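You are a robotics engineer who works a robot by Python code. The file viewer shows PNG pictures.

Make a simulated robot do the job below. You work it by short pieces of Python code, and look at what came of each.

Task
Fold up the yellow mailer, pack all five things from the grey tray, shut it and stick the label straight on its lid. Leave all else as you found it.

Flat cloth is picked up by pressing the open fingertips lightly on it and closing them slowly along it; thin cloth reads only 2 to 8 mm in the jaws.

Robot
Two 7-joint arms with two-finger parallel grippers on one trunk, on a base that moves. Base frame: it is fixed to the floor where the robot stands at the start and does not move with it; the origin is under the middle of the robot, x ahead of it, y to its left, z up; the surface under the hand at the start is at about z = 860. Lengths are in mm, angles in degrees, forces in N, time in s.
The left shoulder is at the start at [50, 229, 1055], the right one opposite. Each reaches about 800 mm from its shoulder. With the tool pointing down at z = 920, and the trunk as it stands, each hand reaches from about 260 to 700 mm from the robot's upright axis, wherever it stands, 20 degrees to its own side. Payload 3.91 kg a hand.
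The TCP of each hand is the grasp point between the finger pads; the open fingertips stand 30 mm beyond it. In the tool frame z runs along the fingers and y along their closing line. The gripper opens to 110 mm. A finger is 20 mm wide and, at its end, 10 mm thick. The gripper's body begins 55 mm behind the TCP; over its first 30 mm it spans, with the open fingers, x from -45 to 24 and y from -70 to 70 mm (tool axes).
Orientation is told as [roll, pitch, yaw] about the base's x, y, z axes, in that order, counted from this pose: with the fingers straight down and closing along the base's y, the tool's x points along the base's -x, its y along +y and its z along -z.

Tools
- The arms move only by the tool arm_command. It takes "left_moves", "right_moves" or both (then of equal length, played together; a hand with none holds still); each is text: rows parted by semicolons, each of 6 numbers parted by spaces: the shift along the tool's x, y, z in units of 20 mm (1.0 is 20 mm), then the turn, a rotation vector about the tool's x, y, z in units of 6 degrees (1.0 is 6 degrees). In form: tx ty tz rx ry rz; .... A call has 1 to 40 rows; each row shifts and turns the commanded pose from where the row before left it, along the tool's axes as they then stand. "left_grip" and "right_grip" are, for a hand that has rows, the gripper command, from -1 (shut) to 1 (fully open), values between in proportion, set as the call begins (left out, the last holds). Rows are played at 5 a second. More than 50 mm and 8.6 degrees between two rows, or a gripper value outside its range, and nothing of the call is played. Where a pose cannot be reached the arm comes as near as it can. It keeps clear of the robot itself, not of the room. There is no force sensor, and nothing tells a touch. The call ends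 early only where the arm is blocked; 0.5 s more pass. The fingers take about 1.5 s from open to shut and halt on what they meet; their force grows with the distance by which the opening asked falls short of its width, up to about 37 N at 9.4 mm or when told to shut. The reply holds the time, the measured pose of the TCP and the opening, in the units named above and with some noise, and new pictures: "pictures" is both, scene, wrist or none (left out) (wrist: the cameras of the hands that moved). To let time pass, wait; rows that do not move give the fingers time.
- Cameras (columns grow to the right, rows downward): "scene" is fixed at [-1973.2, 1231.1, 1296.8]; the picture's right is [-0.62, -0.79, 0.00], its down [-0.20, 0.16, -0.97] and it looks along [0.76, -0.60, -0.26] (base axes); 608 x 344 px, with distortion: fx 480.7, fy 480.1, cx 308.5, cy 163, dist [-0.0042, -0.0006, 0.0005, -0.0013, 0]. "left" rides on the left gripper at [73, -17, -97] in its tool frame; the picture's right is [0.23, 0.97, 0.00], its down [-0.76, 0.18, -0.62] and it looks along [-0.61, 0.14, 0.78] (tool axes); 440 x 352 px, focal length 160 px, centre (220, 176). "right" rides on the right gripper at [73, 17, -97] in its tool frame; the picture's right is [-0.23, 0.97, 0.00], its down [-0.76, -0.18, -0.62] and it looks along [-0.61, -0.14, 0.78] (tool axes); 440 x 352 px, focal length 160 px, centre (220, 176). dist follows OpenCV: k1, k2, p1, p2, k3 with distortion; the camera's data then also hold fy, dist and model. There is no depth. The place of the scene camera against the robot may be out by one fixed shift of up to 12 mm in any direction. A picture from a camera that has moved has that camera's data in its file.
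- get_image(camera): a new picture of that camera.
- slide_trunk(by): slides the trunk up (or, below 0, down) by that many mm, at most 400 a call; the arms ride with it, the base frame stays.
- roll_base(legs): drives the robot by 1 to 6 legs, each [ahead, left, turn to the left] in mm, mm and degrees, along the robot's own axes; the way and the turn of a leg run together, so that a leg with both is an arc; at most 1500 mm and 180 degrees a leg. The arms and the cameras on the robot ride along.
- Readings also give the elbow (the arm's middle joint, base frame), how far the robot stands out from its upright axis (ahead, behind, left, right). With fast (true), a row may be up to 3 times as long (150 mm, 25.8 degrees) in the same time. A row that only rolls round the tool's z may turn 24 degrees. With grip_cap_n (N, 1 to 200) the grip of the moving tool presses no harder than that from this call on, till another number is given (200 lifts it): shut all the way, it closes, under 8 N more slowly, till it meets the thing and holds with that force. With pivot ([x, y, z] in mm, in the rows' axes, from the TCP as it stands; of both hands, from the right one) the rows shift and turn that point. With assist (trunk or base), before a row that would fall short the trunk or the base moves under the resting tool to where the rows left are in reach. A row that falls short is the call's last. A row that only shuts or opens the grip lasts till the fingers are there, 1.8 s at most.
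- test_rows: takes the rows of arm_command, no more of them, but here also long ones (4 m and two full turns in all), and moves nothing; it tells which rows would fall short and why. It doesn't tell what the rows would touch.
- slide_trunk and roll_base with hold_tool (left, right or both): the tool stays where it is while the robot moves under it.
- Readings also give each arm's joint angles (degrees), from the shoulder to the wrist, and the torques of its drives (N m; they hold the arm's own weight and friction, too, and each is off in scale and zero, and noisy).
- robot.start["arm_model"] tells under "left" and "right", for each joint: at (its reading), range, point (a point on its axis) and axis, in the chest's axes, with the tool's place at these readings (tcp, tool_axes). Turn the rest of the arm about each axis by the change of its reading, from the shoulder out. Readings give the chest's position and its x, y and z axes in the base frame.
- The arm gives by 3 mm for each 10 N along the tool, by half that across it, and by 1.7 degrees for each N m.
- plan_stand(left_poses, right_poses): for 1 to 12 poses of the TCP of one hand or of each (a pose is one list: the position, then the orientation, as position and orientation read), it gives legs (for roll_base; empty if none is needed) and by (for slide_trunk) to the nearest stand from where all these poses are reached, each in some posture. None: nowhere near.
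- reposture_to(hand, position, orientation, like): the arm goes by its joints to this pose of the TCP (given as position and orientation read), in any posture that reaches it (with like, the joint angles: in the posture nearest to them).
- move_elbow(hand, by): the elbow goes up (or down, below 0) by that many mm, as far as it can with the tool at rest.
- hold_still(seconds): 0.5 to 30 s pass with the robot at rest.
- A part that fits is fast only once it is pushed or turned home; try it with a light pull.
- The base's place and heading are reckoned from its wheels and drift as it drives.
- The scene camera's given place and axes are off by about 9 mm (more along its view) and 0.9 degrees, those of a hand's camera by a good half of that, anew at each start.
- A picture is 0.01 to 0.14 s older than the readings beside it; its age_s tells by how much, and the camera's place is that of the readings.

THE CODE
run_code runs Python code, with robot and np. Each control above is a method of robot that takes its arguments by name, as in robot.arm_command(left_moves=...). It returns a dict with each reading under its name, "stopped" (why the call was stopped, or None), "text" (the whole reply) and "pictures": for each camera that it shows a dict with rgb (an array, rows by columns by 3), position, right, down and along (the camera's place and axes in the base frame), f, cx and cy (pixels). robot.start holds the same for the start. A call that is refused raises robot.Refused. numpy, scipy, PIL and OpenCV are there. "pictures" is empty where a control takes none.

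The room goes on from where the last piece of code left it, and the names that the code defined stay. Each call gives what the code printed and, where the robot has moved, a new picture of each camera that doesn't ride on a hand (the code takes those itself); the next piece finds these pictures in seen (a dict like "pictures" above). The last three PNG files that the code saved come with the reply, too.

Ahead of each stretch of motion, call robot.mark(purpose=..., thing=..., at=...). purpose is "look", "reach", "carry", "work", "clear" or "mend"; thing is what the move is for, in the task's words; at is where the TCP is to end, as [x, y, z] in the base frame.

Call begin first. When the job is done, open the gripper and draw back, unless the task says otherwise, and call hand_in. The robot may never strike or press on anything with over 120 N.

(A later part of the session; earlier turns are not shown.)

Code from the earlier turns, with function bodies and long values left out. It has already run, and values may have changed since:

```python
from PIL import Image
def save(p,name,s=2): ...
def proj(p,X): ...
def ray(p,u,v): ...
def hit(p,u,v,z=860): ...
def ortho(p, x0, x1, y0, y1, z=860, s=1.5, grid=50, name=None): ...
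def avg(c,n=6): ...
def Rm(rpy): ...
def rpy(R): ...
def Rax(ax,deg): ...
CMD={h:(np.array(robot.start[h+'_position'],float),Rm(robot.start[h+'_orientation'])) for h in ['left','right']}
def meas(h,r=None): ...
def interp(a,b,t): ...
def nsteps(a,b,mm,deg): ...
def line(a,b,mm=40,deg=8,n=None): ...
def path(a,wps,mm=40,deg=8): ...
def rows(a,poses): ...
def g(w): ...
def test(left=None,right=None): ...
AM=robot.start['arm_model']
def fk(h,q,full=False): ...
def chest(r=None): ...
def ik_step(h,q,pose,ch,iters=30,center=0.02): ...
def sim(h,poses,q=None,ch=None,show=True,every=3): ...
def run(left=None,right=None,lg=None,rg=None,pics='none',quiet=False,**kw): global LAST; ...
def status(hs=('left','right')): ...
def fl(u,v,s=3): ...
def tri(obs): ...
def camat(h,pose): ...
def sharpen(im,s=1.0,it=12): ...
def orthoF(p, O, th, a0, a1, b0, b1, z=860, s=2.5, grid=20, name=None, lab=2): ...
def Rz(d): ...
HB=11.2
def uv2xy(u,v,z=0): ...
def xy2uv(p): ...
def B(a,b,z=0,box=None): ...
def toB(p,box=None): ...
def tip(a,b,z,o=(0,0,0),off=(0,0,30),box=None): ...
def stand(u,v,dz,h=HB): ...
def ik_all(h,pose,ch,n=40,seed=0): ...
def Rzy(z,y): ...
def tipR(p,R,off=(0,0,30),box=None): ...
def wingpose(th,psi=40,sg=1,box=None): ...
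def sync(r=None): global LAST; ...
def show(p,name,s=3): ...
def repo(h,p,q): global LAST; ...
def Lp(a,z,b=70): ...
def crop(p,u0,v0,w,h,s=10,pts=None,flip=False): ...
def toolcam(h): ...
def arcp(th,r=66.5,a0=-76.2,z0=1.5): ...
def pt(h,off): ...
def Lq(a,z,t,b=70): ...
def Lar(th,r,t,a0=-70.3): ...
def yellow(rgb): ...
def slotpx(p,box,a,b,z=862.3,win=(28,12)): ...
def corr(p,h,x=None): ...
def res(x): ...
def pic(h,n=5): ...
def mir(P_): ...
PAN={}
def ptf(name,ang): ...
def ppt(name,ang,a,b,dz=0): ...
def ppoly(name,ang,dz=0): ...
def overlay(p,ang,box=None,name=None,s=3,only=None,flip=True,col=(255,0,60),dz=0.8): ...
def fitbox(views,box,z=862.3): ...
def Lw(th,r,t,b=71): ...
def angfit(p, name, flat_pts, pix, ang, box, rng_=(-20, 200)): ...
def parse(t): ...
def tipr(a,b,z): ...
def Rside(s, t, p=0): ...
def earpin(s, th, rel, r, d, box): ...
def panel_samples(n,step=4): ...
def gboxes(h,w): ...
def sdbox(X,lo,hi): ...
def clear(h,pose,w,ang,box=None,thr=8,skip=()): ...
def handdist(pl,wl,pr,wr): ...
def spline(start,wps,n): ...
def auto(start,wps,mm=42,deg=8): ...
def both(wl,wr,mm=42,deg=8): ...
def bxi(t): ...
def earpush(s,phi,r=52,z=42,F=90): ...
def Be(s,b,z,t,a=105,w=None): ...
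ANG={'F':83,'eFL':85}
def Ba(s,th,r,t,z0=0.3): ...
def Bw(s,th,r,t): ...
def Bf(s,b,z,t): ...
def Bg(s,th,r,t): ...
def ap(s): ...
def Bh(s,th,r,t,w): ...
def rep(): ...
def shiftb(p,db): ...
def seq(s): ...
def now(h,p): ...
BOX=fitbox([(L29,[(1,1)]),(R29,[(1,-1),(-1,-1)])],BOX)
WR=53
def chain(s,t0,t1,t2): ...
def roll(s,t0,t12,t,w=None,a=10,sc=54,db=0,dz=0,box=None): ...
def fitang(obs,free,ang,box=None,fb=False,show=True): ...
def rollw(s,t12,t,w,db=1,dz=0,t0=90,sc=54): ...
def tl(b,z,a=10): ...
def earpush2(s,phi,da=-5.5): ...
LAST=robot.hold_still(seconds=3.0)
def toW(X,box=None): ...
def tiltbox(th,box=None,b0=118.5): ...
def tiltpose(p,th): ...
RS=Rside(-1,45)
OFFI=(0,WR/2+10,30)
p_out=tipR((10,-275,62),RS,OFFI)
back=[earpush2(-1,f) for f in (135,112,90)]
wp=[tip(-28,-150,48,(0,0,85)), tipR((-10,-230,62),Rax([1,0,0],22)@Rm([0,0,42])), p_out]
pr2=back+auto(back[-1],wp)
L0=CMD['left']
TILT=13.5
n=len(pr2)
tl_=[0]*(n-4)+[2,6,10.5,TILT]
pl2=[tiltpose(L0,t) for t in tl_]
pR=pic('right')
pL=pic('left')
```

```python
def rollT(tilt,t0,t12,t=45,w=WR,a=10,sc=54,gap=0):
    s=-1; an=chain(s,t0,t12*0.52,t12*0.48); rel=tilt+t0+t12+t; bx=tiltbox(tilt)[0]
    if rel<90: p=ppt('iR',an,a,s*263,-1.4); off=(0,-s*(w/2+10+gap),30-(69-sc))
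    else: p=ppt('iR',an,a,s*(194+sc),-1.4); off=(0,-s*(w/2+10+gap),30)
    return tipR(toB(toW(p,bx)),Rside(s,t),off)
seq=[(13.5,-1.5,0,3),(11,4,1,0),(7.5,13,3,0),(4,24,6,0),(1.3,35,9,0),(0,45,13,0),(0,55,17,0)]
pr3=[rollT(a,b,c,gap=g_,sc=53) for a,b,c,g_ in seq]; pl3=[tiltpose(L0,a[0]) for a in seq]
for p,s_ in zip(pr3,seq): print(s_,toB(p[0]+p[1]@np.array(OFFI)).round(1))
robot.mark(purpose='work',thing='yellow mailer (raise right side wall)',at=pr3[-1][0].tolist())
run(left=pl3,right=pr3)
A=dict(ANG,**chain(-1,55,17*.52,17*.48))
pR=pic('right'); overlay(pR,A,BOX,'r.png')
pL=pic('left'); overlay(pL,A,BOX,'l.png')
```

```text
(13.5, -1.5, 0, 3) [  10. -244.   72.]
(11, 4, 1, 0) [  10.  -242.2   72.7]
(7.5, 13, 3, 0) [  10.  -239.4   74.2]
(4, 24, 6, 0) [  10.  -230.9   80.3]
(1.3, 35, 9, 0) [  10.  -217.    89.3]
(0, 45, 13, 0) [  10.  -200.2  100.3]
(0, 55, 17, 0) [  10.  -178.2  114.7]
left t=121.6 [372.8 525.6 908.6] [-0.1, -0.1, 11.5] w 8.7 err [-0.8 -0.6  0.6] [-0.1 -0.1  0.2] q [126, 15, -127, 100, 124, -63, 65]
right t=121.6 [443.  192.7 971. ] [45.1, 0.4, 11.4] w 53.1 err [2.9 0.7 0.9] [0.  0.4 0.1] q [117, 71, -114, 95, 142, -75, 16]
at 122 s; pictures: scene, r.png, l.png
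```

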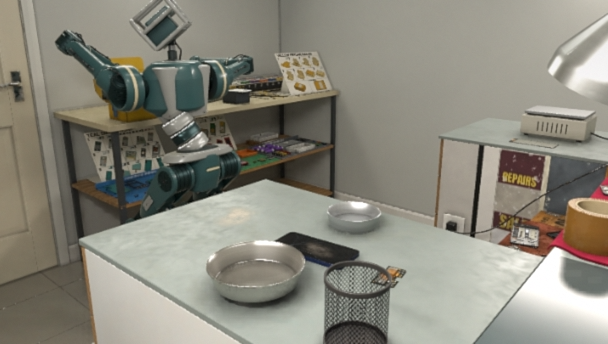

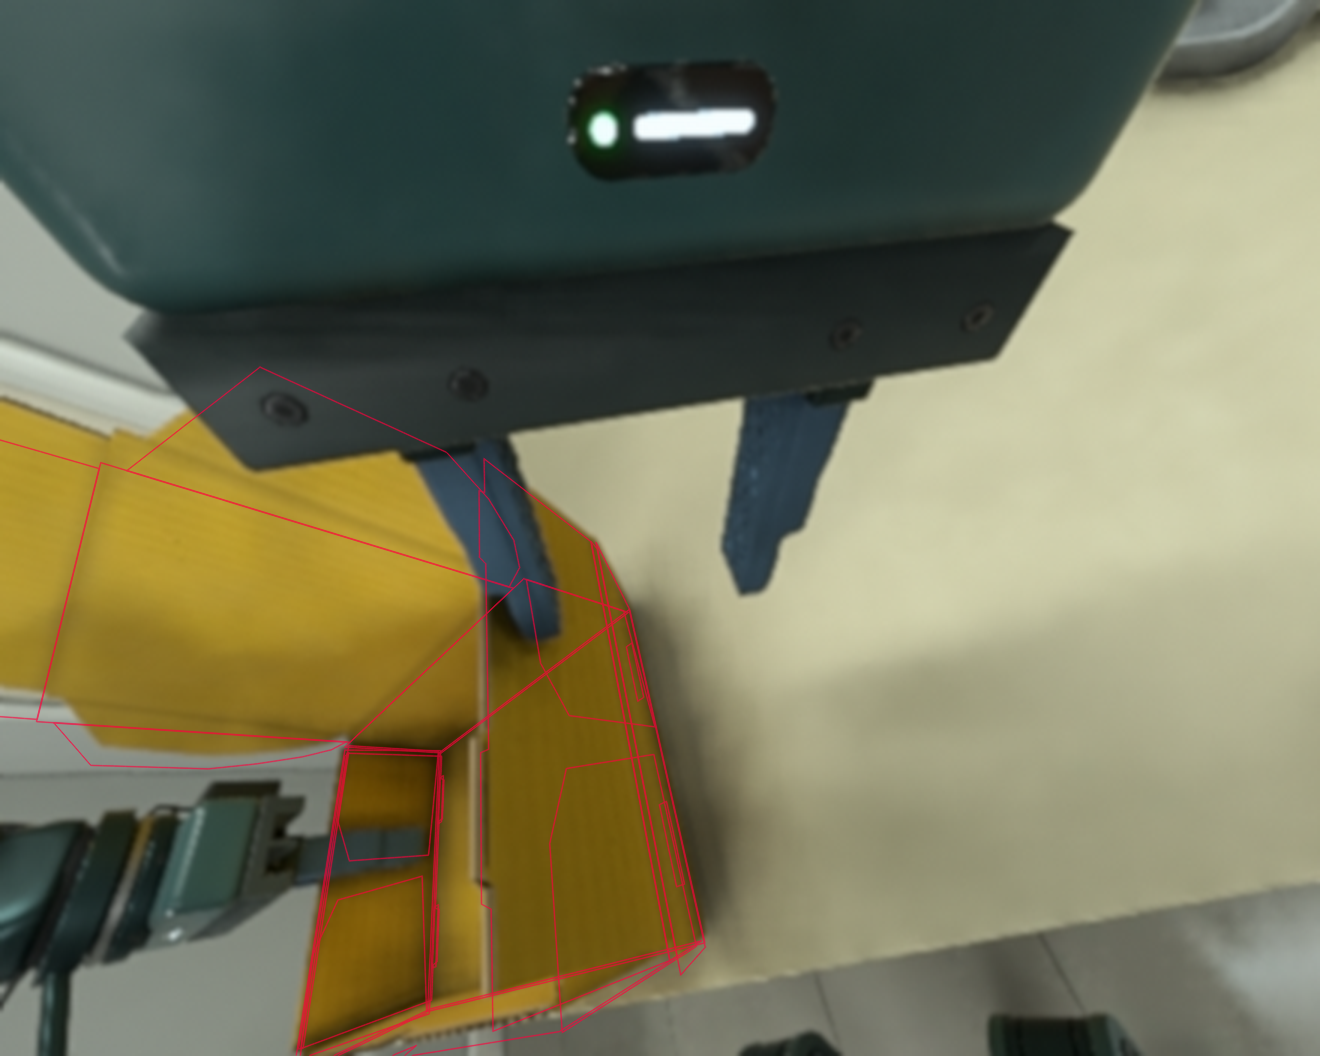

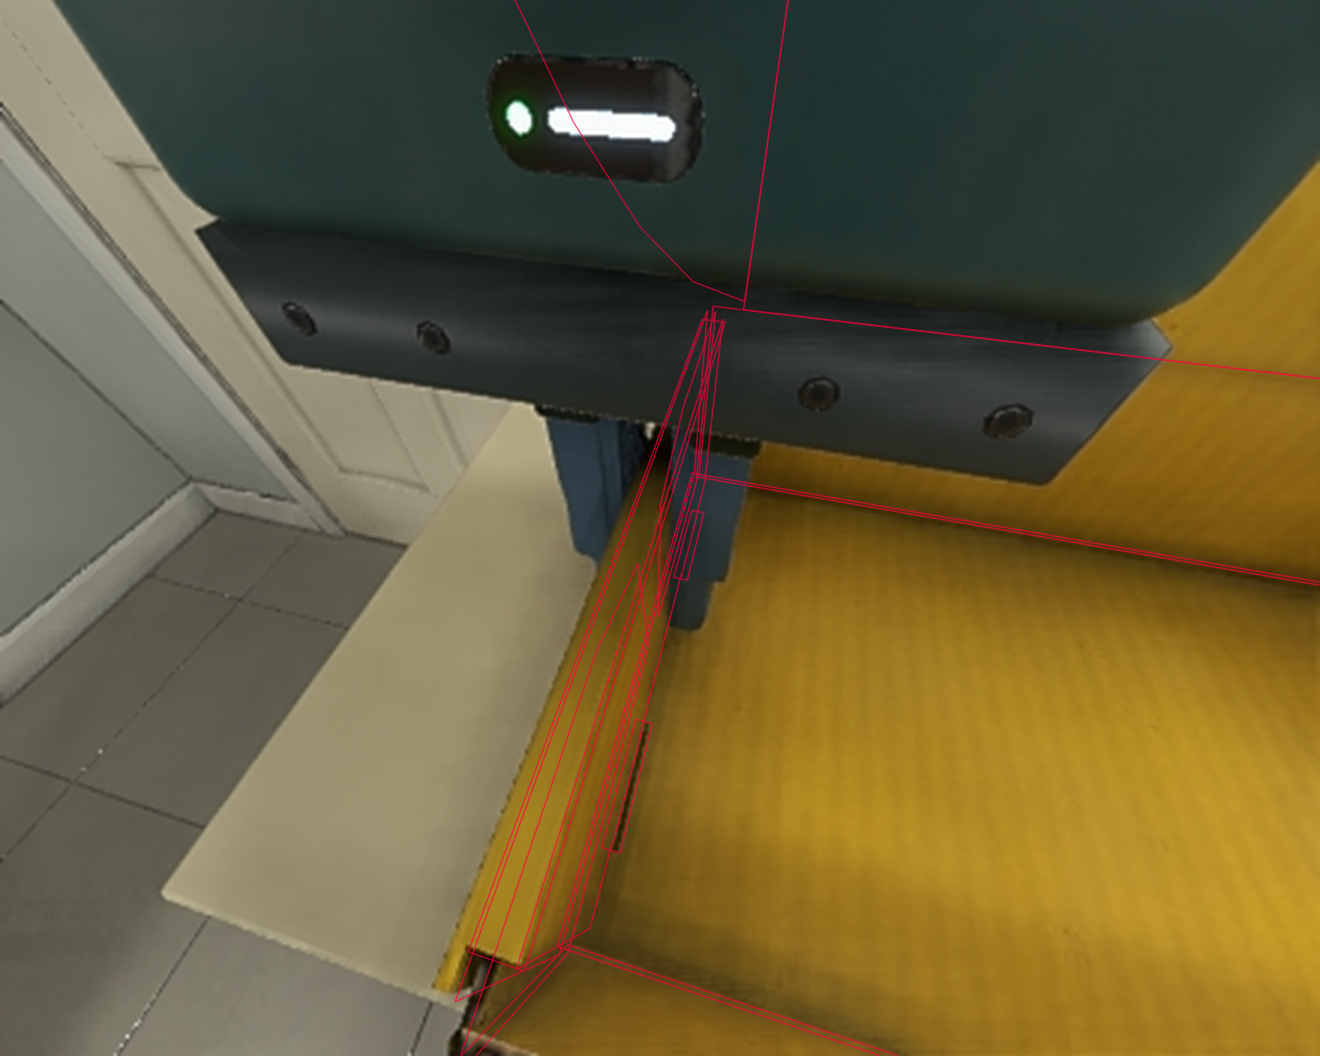

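```python
rows_=[(65,20,45,53),(73,22,45,53),(81,26,43,53),(87,33,40,53),(90,44,36,53),(90,57,31,53),(90,70,26,54),(90,82,22,54),(90,92,18,54),(90,103,15,54),(90,113,13,54)]
pr4=[roll(-1,a,b,t,w=WR,sc=sc,db=(1 if a>=90 else 0)*-1*0+ (0 if a<90 else 1)*0) for a,b,t,sc in rows_]
# db: outward offset used on the left side
pr4=[roll(-1,a,b,t,w=WR,sc=sc,db=1) for a,b,t,sc in rows_]
for p,r_ in zip(pr4,rows_): print(r_,toB(p[0]+p[1]@np.array(OFFI)).round(1),toB(p[0]+p[1]@np.array([0,-WR/2,30])).round(1))
robot.mark(purpose='work',thing='yellow mailer (roll right side wall over the ears)',at=pr4[-1][0].tolist())
run(right=pr4)
A=dict(ANG,eKR=90,eFR=90,**chain(-1,90,113*.52,113*.48))
pR=pic('right'); overlay(pR,A,BOX,'r.png')
```

```text
(65, 20, 45, 53) [  10.  -155.7  123.9] [  10.  -200.2   79.4]
(73, 22, 45, 53) [  10.  -136.3  127.9] [  10.  -180.8   83.3]
(81, 26, 43, 53) [  10.  -114.7  128.2] [  10.  -160.7   85.3]
(87, 33, 40, 53) [ 10.  -95.1 124.3] [  10.  -143.4   83.8]
(90, 44, 36, 53) [ 10.  -80.  116.5] [  10.  -130.9   79.5]
(90, 57, 31, 53) [ 10.  -71.4 107.1] [  10.  -125.4   74.7]
(90, 70, 26, 54) [ 10.  -64.5  97.4] [  10.  -121.1   69.8]
(90, 82, 22, 54) [ 10.  -61.1  87.4] [  10.  -119.5   63.8]
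(90, 92, 18, 54) [ 10.  -59.8  78.7] [  10.  -119.7   59.2]
(90, 103, 15, 54) [ 10.  -60.   69.2] [  10.  -120.9   52.9]
(90, 113, 13, 54) [ 10.  -61.7  61. ] [  10.  -123.1   46.8]
right t=124.3 [416.9 310.6 942.6] [13.3, -0.1, 11.5] w 53.0 err [ 0.5 -0.3  0.6] [ 0.3 -0.   0.2] q [126, 44, -123, 106, 122, -67, 49]
at 124 s; pictures: scene, r.png
```

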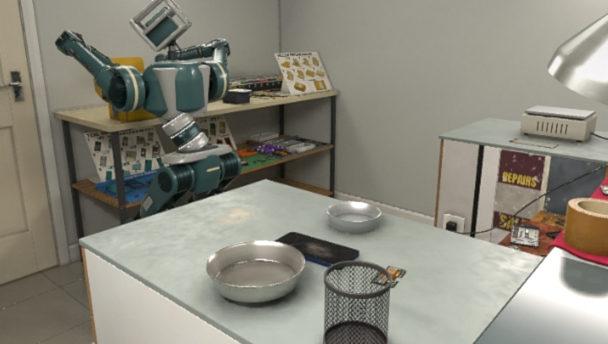

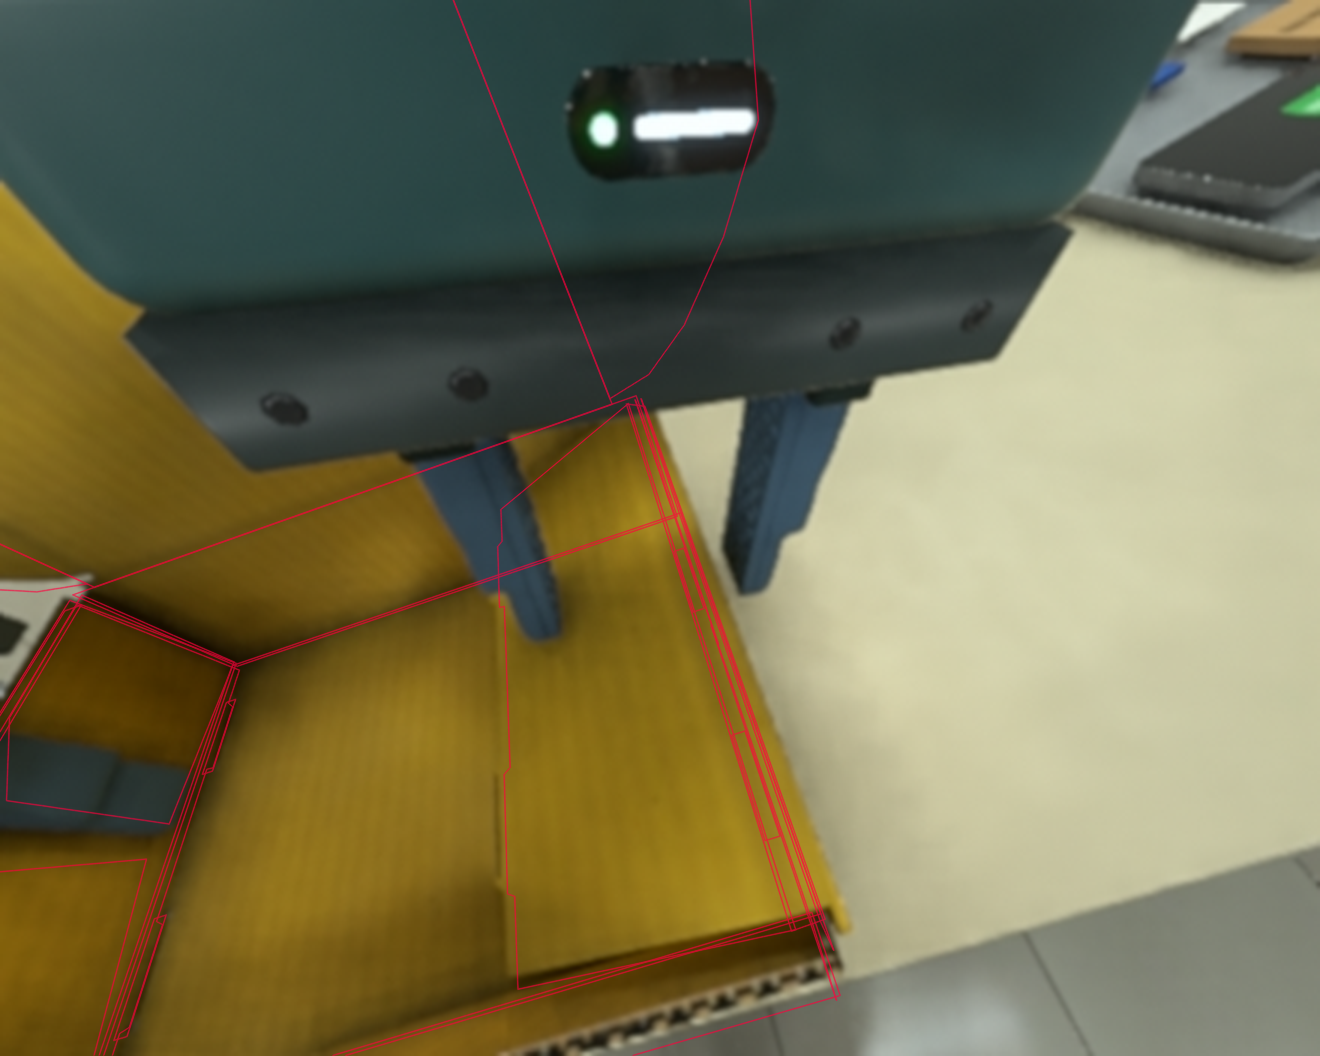

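```python
robot.mark(purpose='work',thing='yellow mailer (swing right inner wall down)',at=tip(10,-115,30.5)[0].tolist())
run(right=[rollw(-1,122,11,45),rollw(-1,131,9,45)],rg=45,quiet=True)
run(right=[rollw(-1,140,7,36),rollw(-1,148,5,36)],rg=36,quiet=True)
run(right=[rollw(-1,155,3,26),rollw(-1,162,1.5,26)],rg=26)
print(pt('right',(0,0,30)))
A=dict(ANG,eKR=90,eFR=90,**chain(-1,90,162*.52,162*.48))
pR=pic('right'); overlay(pR,A,BOX,'r.png'); show(pR,'r0.png')
```

```text
right t=126.8 [418.6 303.8 919.9] [1.8, 0.1, 11.2] w 26.4 err [ 0.9 -0.8 -0. ] [ 0.3  0.2 -0.1] q [126, 37, -126, 106, 116, -70, 55]
[  10.71363743 -110.44253373   29.91484886]
at 127 s; pictures: scene, r.png, r0.png
```

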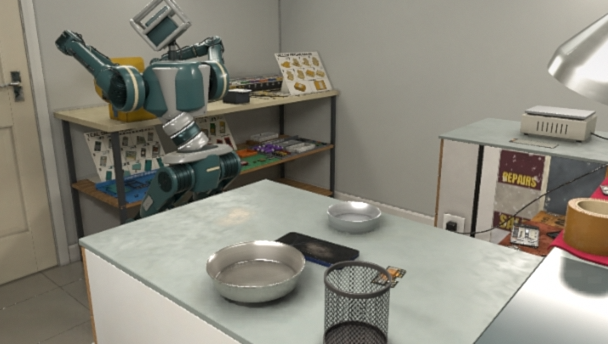

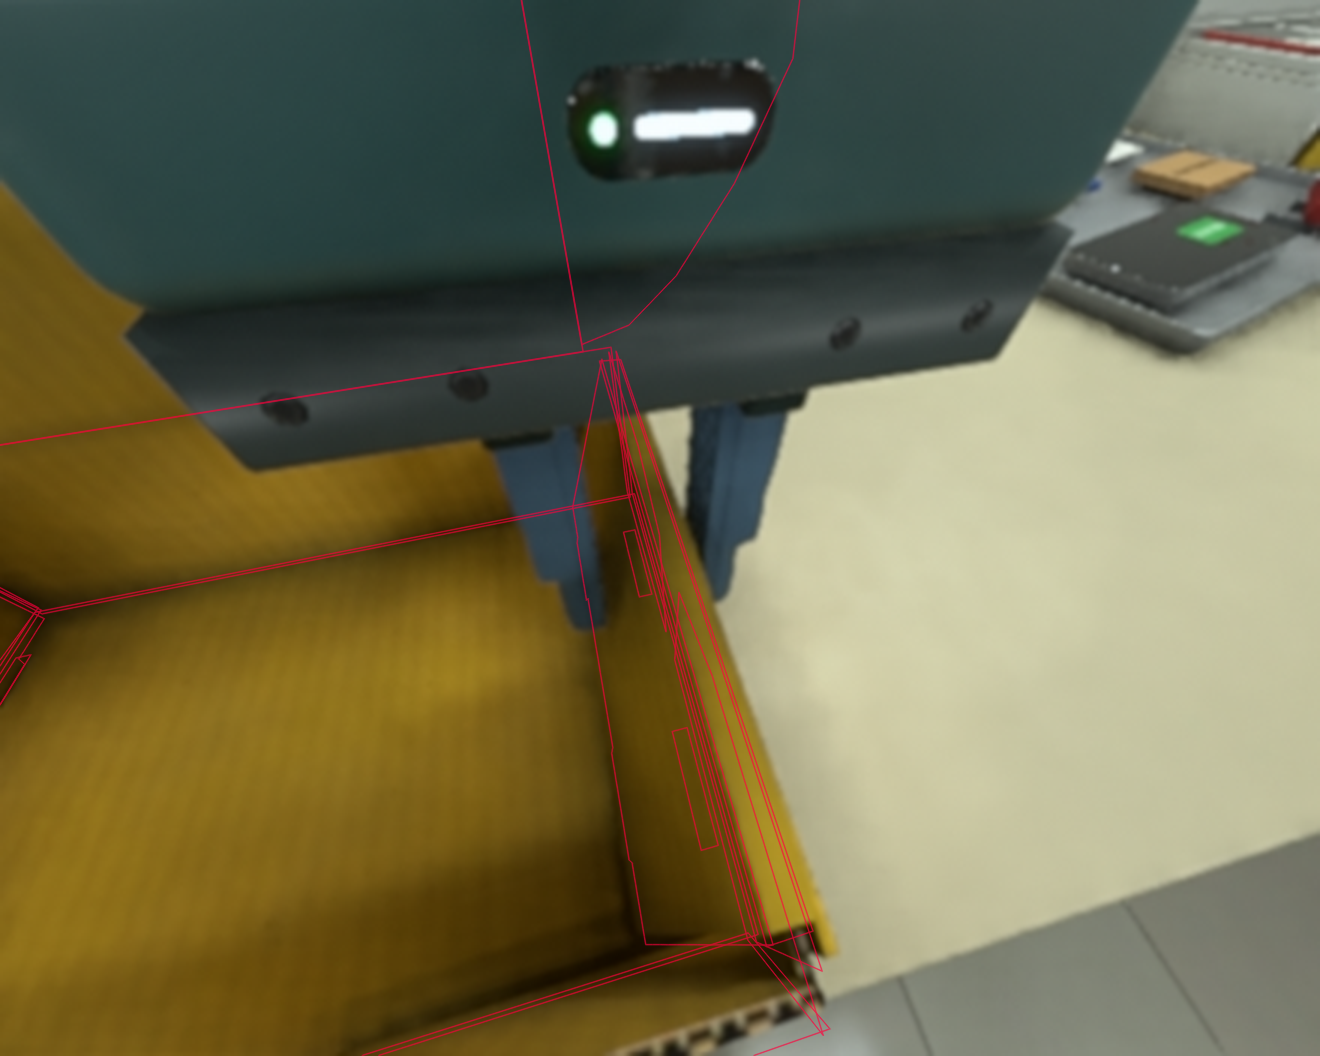

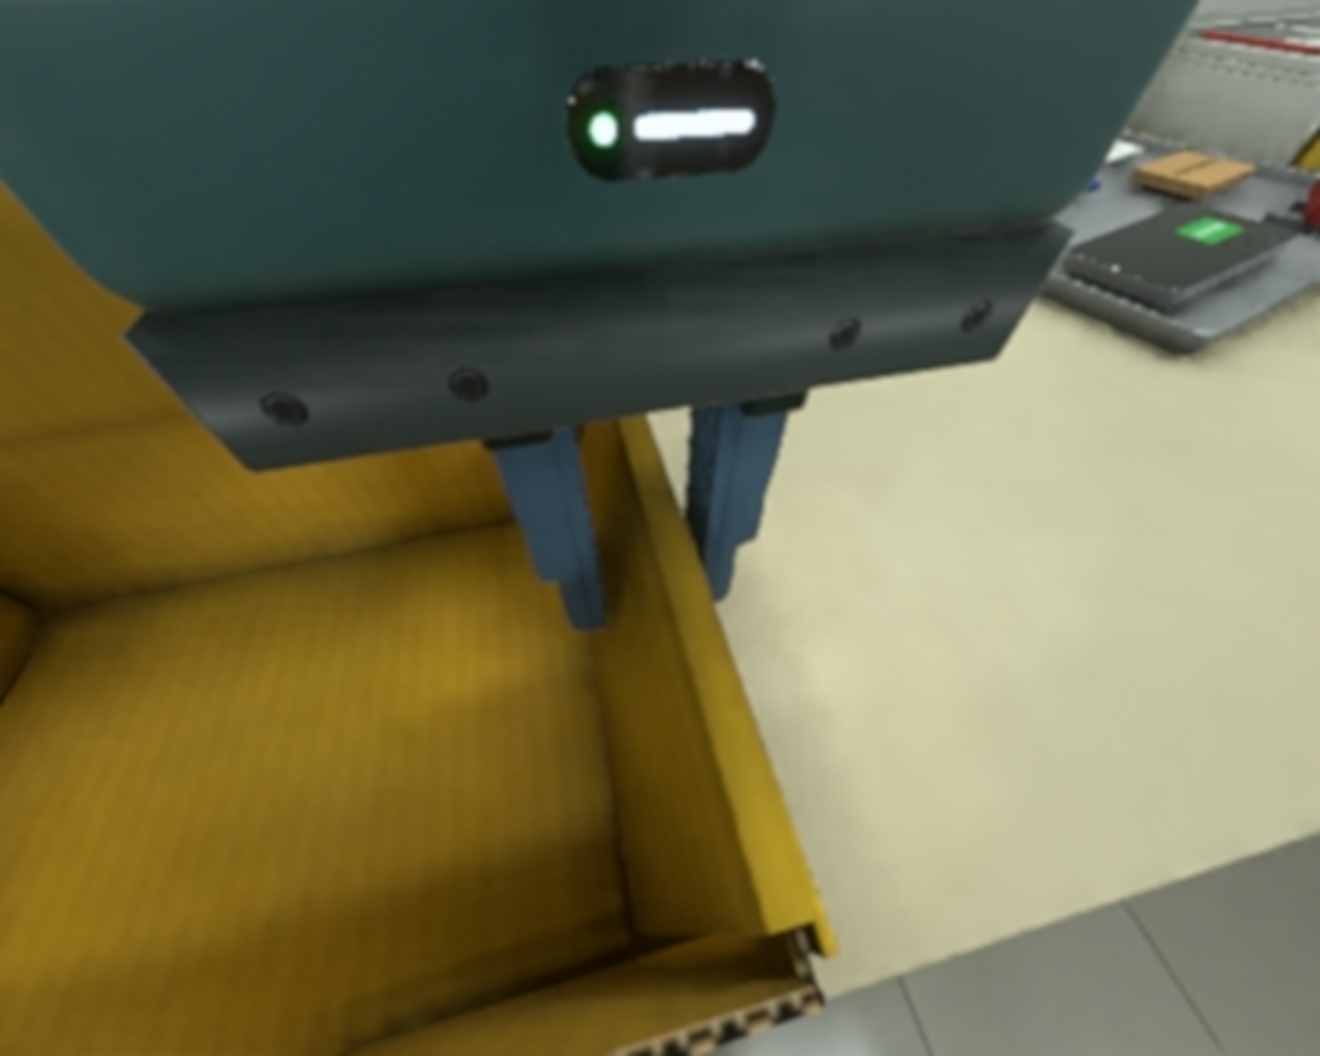

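```python
robot.mark(purpose='work',thing='yellow mailer (press right inner wall home)',at=tl(-115,14)[0].tolist())
run(right=[tl(-112,30),tl(-113.5,30)],rg=16,quiet=True)
run(right=[tl(-115,30.5)]*2,rg=0)
pR1=pic('right'); show(pR1,'r0.png')
run(right=[tl(-115,25),tl(-115,19),tl(-115,14)],grip_cap_n=10)
print(pt('right',(0,0,30)))
A=dict(ANG,eKR=90,eFR=90,oR=90,sR=90,iR=90,F=88)
pR=pic('right'); overlay(pR,A,BOX,'r.png'); show(pR,'r1.png')
print(LAST['text'])
```

```text
right t=128.2 [418.9 299.8 923. ] [1.3, 0.1, 11.3] w 10.5 err [ 0.3 -0.3  2.5] [1.3 0.4 0. ] q [125, 39, -124, 106, 114, -73, 55]
right t=129.3 [421.7 300.2 912.5] [0.2, -0.1, 11.5] w 9.7 err [3.1 0.1 8.5] [ 0.2 -0.1  0.2] q [124, 38, -124, 106, 113, -72, 56]
[  13.15458766 -115.41584297   22.50022846]
clock: 129.3
left_position: [371.7, 525.1, 907.8]
left_orientation: [-0.2, -0.2, 11.5]
left_width: 8.7
left_joint angles: [126.4, 15.2, -127.2, 99.9, 124.3, -62.7, 65.4]
left_joint torques: [13.03, 0.53, 4.79, -2.7, 0.16, -0.33, -0.04]
left_elbow: [201.2, 737.3, 1223.7]
right_position: [421.7, 300.2, 912.5]
right_orientation: [0.2, -0.1, 11.5]
right_width: 9.7
right_joint angles: [123.5, 37.9, -124.2, 106.3, 112.6, -72.1, 55.8]
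right_joint torques: [5.96, -2.54, 2.13, -1.45, -0.08, 0.64, 0.02]
right_elbow: [291.5, 42.4, 1185.6]
right joints allow a turn about the tool's z of: [120.0, -230.0]
trunk travel left (down, up): [-274.0, 229.0]
robot x, y, heading: [-40.3, 393.2, 10.4]
stands out: [488.0, 295.0, 360.0, 478.0]
chest position: [-45.1, 391.7, 1053.3]
chest axes: [[0.9835, 0.1812, 0.0014], [-0.1812, 0.9835, -0.0001], [-0.0013, -0.0002, 1.0]]
at 129 s; pictures: scene, r0.png, r.png, r1.png
```

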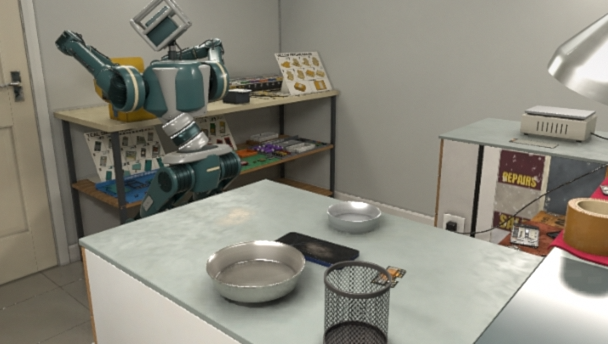

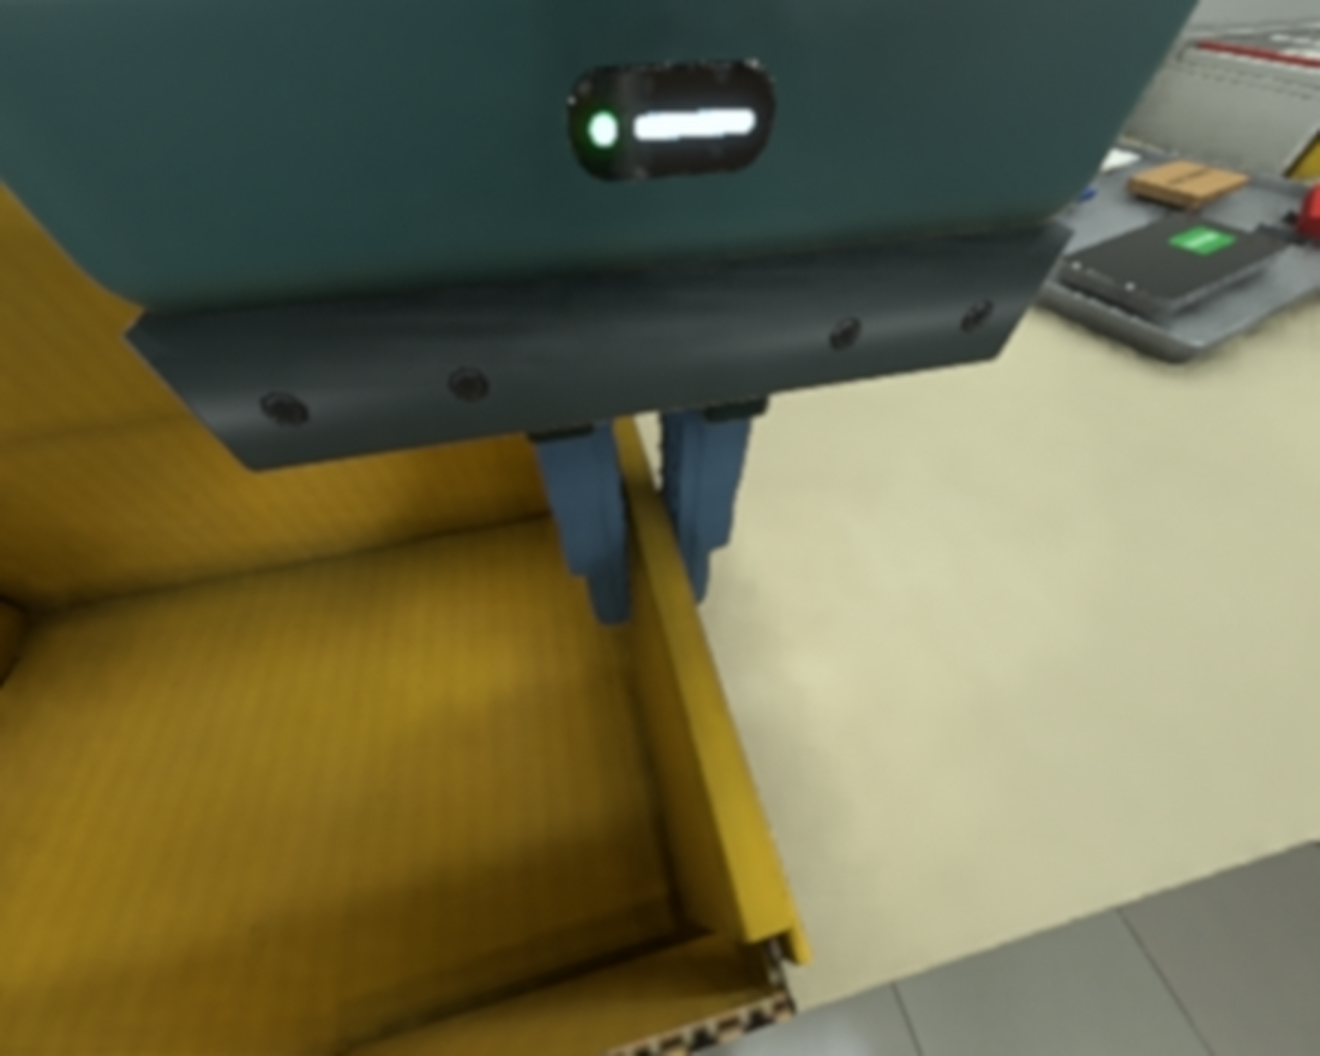

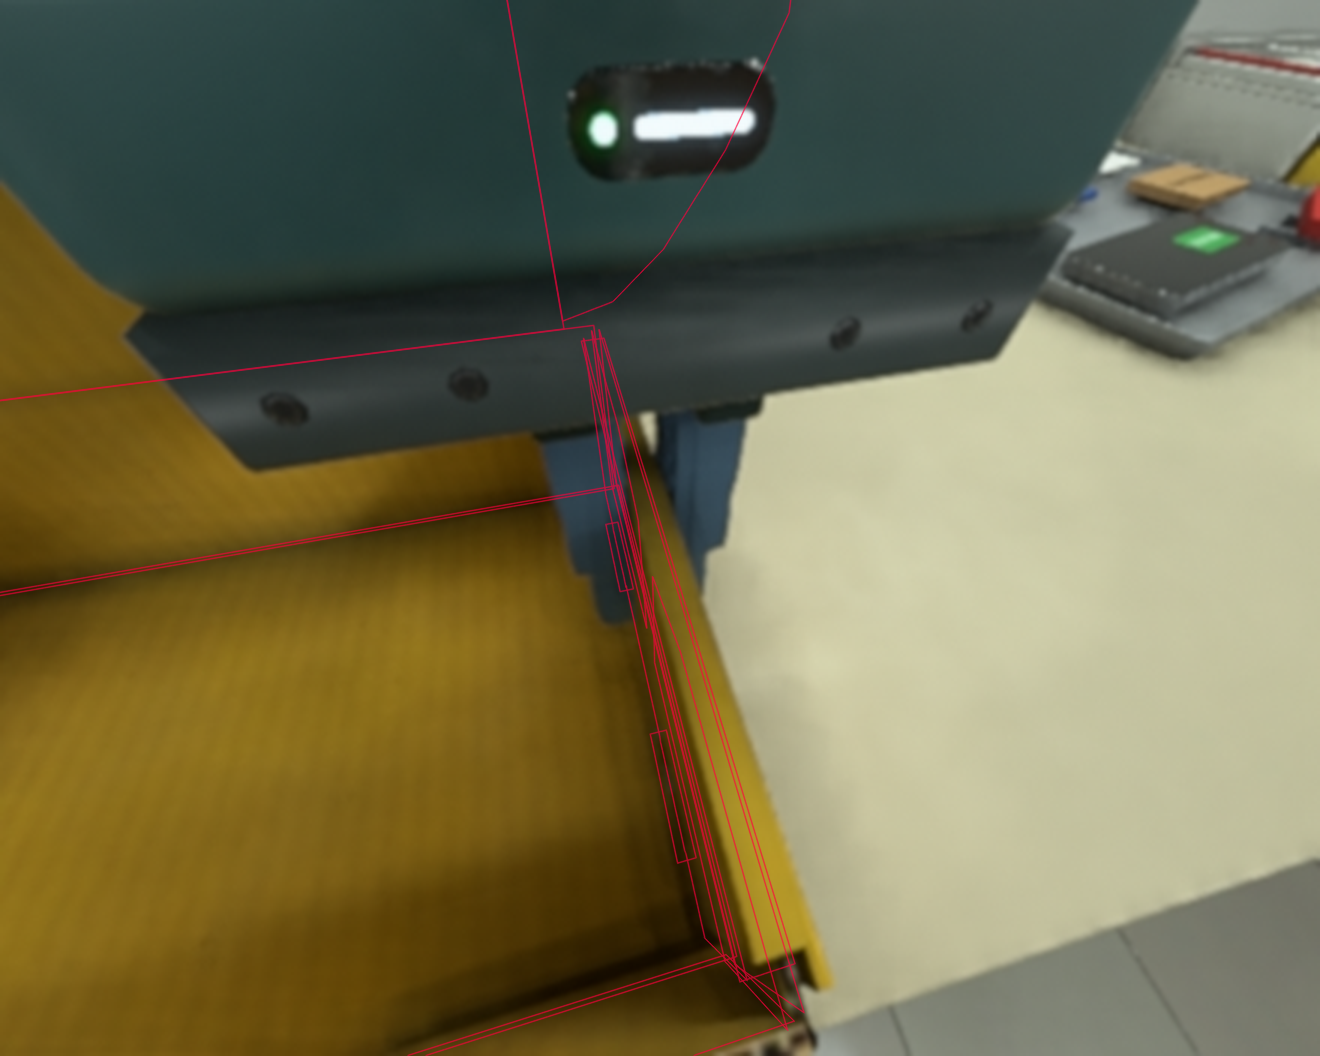

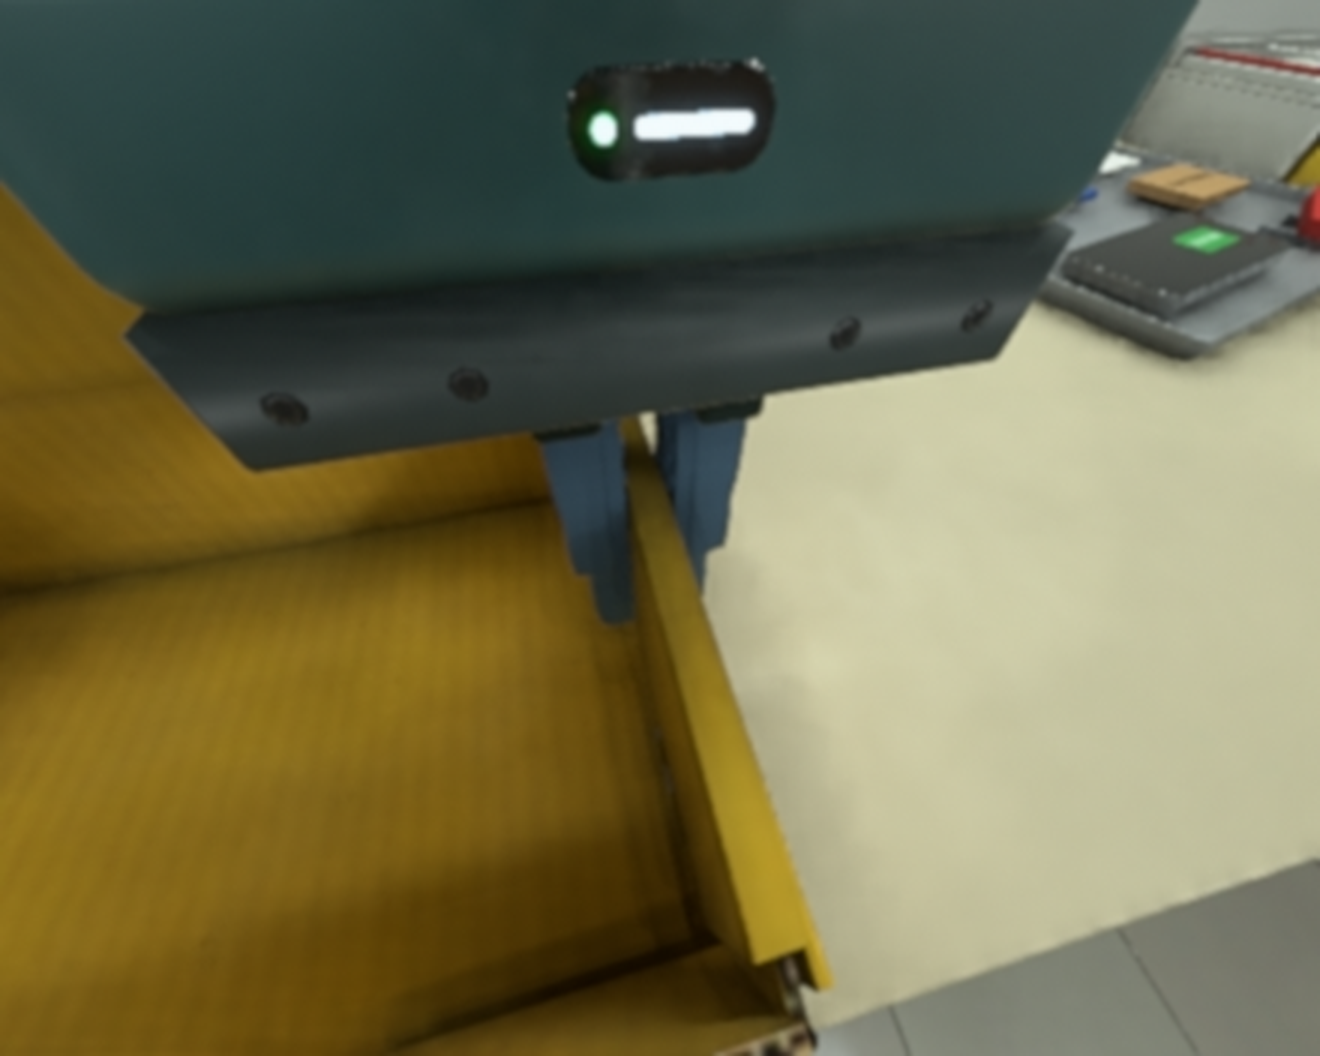

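```python
robot.mark(purpose='clear',thing='yellow mailer (right side wall: see that it holds)',at=tl(-114,24)[0].tolist())
run(right=[tl(-114.5,22),tl(-114,24)],rg=22,grip_cap_n=200)
A=dict(ANG,eKR=90,eFR=90,oR=90,sR=90,iR=90,F=88)
pR=pic('right',8); overlay(pR,A,BOX,'r.png'); show(pR,'r1.png')
Image.open('r1.png').crop((500,500,900,1056)).resize((800,1112),Image.LANCZOS).save('r2.png')
```

```text
right t=130.3 [419.8 302.3 914.8] [-0.2, 0.2, 11.3] w 22.6 err [1.4 1.2 0.8] [-0.2  0.2  0. ] q [124, 38, -124, 106, 113, -73, 56]
at 130 s; pictures: scene, r.png, r1.png, r2.png
```

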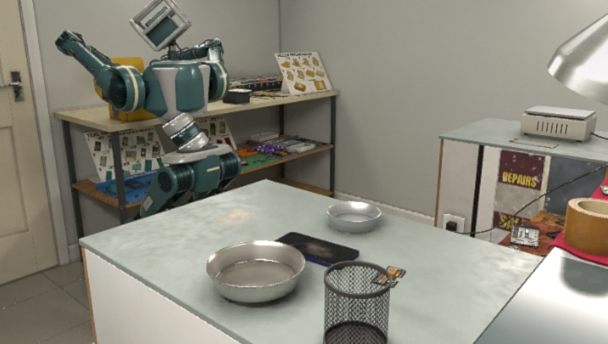

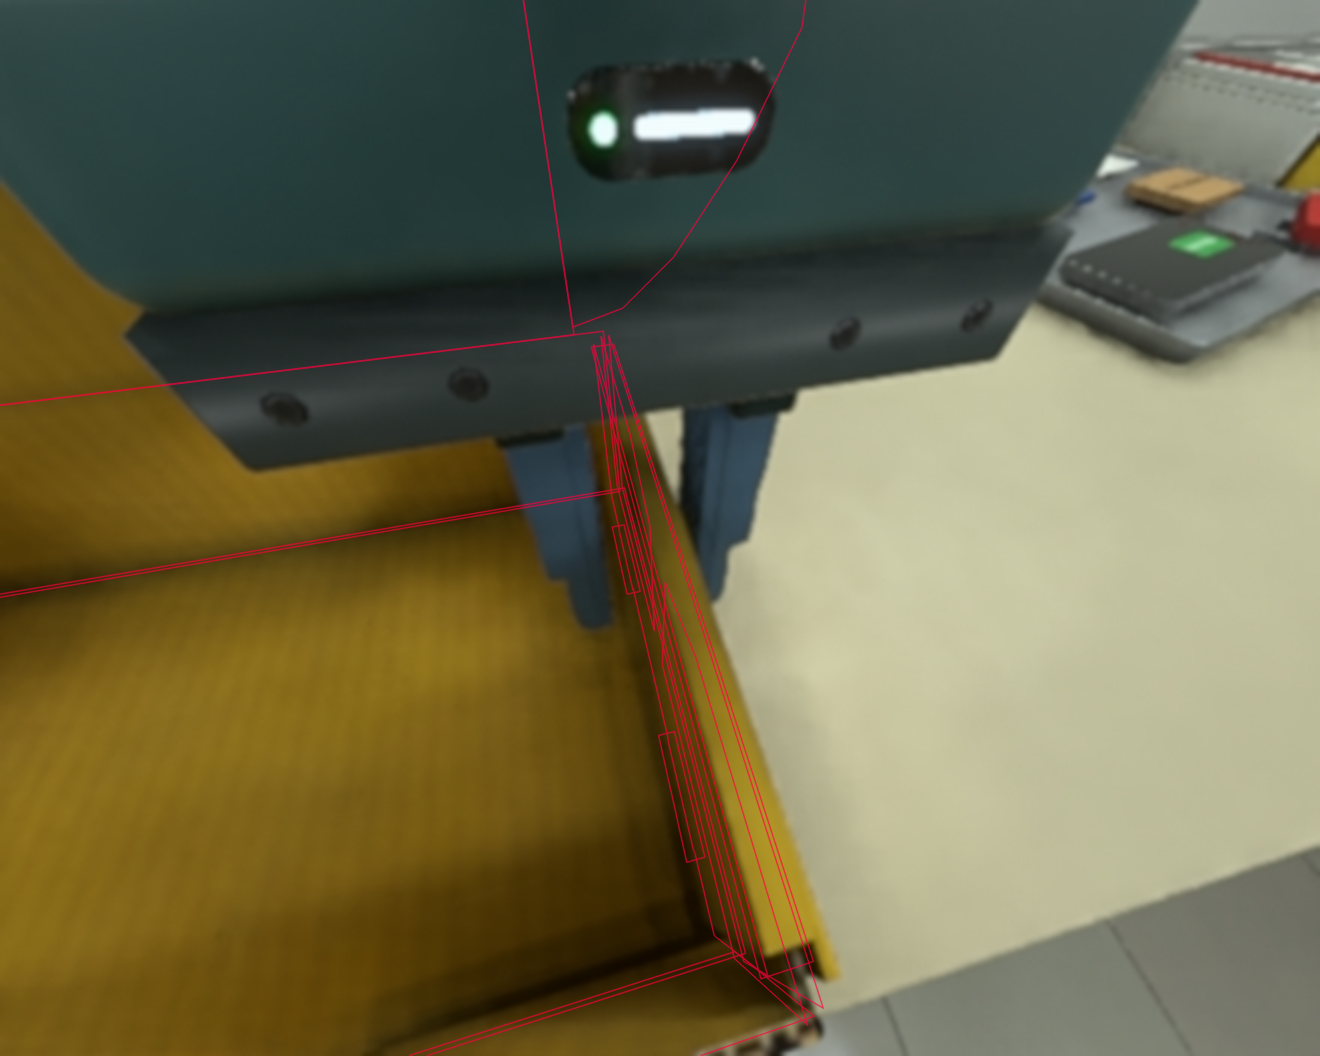

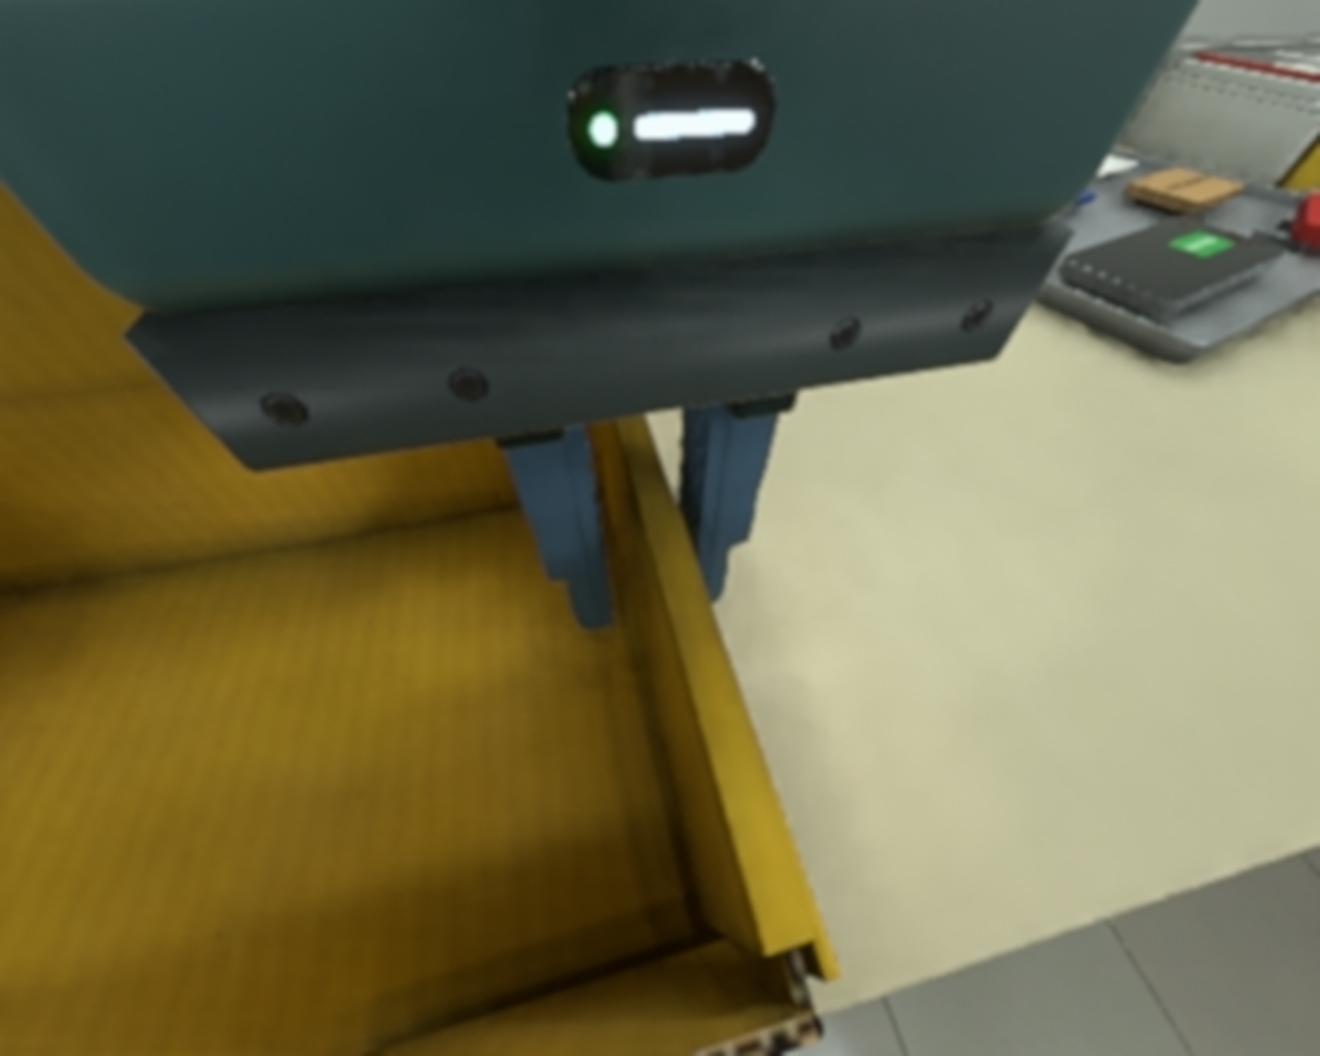

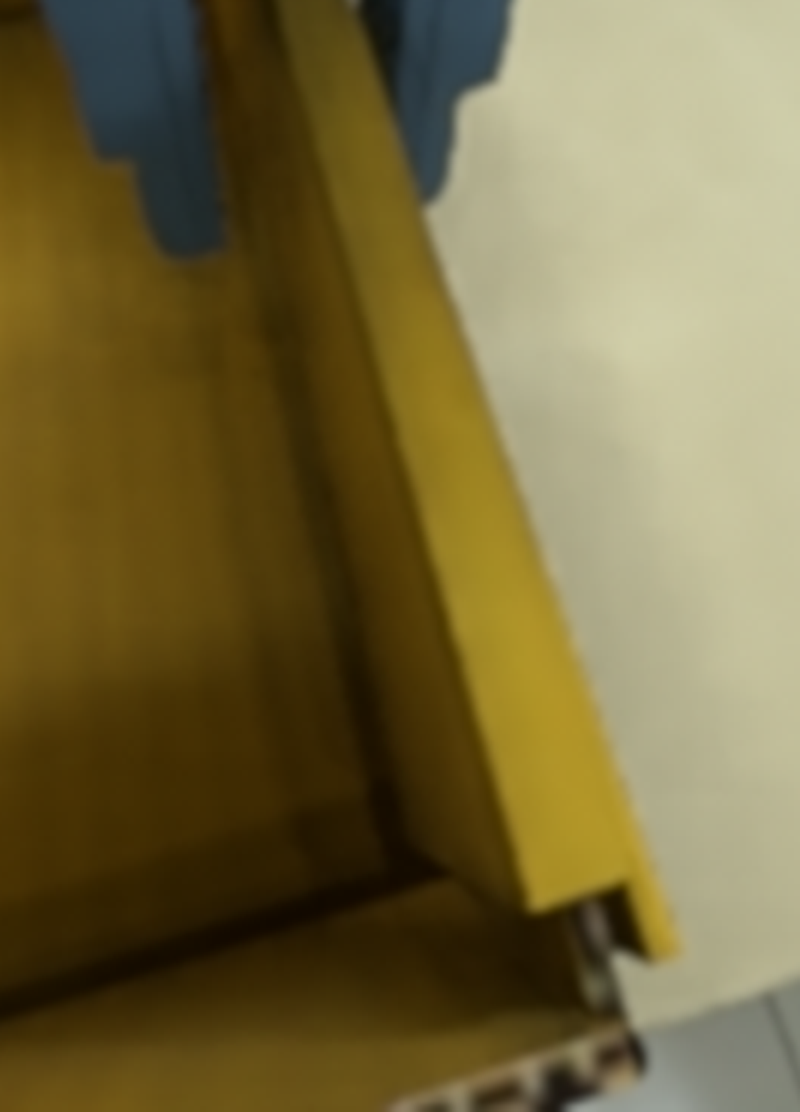

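```python
ANG=dict(ANG,eKR=90,eFR=90,oR=90,sR=90,iR=90,F=88,K=88,lid=-3)
IT=dict(phone=(680,-48),guard=(800,12),white=(893,-116),brown=(822,-160),red=(742,-225))
def sh(ch): return ch[0]+ch[1]@np.array(AM['right']['point'][1])
print(AM['right']['point'],AM['right']['range'],AM['right']['tcp'])
qR=np.array(LAST['right_joint angles'])
for (u,v,h) in [(150,130,0),(165,130,0),(150,130,10),(150,60,10),(165,100,5),(150,100,15)]:
  for dz in (0,80):
    ch=stand(u,v,dz,HB+h); s=''
    for k,(x,y) in IT.items():
        res=None
        for t in (0,5,10,15,20,25,30):
            d=np.array([x,y,0])-sh(ch)*[1,1,0]; d/=np.linalg.norm(d); ax=np.cross([0,0,1],d)
            R=Rax(ax,-t)@Rm([0,0,115])
            pose=(np.array([x,y,866.])-R@[0,0,30],R)
            q,ep,er=ik_step('right',[100,45,-100,80,100,-80,-20],pose,ch,iters=60)
            if ep<1 and er<0.5 and q[3]>15: res=(t,int(q[3])); break
        s+=f' {k}:{res}'
    print(u,v,h,dz,s)
```

```text
[[50.0, -164.6, 0.0], [50.0, -229.0, 0.0], [137.9, -241.7, 27.7], [344.8, -251.5, 95.2], [380.1, -162.8, 117.5], [415.2, 35.1, 152.9], [415.3, 35.1, 97.9]] [[-66.0, 170.0], [-23.0, 147.0], [-147.0, 147.0], [2.0, 144.0], [-164.0, 164.0], [-115.0, 115.0], [-172.0, 172.0]] [415.3, 35.1, -37.1]
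150 130 0 0  phone:(0, 88) guard:(0, 38) white:(20, 23) brown:(5, 32) red:(0, 57)
150 130 0 80  phone:(0, 87) guard:(0, 37) white:(20, 19) brown:(5, 31) red:(0, 57)
165 130 0 0  phone:(0, 92) guard:(0, 47) white:(15, 17) brown:(0, 27) red:(0, 63)
165 130 0 80  phone:(0, 92) guard:(0, 46) white:(20, 35) brown:(0, 26) red:(0, 62)
150 130 10 0  phone:(0, 98) guard:(0, 58) white:(10, 18) brown:(0, 41) red:(0, 68)
150 130 10 80  phone:(0, 97) guard:(0, 57) white:(15, 36) brown:(0, 41) red:(0, 68)
150 60 10 0  phone:(0, 100) guard:(0, 59) white:(5, 15) brown:(0, 54) red:(0, 80)
150 60 10 80  phone:(0, 100) guard:(0, 59) white:(10, 36) brown:(0, 54) red:(0, 79)
165 100 5 0  phone:(0, 98) guard:(0, 57) white:(10, 27) brown:(0, 47) red:(0, 74)
165 100 5 80  phone:(0, 98) guard:(0, 57) white:(10, 25) brown:(0, 46) red:(0, 73)
150 100 15 0  phone:(0, 103) guard:(0, 66) white:(5, 25) brown:(0, 55) red:(0, 78)
150 100 15 80  phone:(0, 103) guard:(0, 66) white:(5, 24) brown:(0, 54) red:(0, 77)
at 130 s; pictures: none, as the robot has not moved
```

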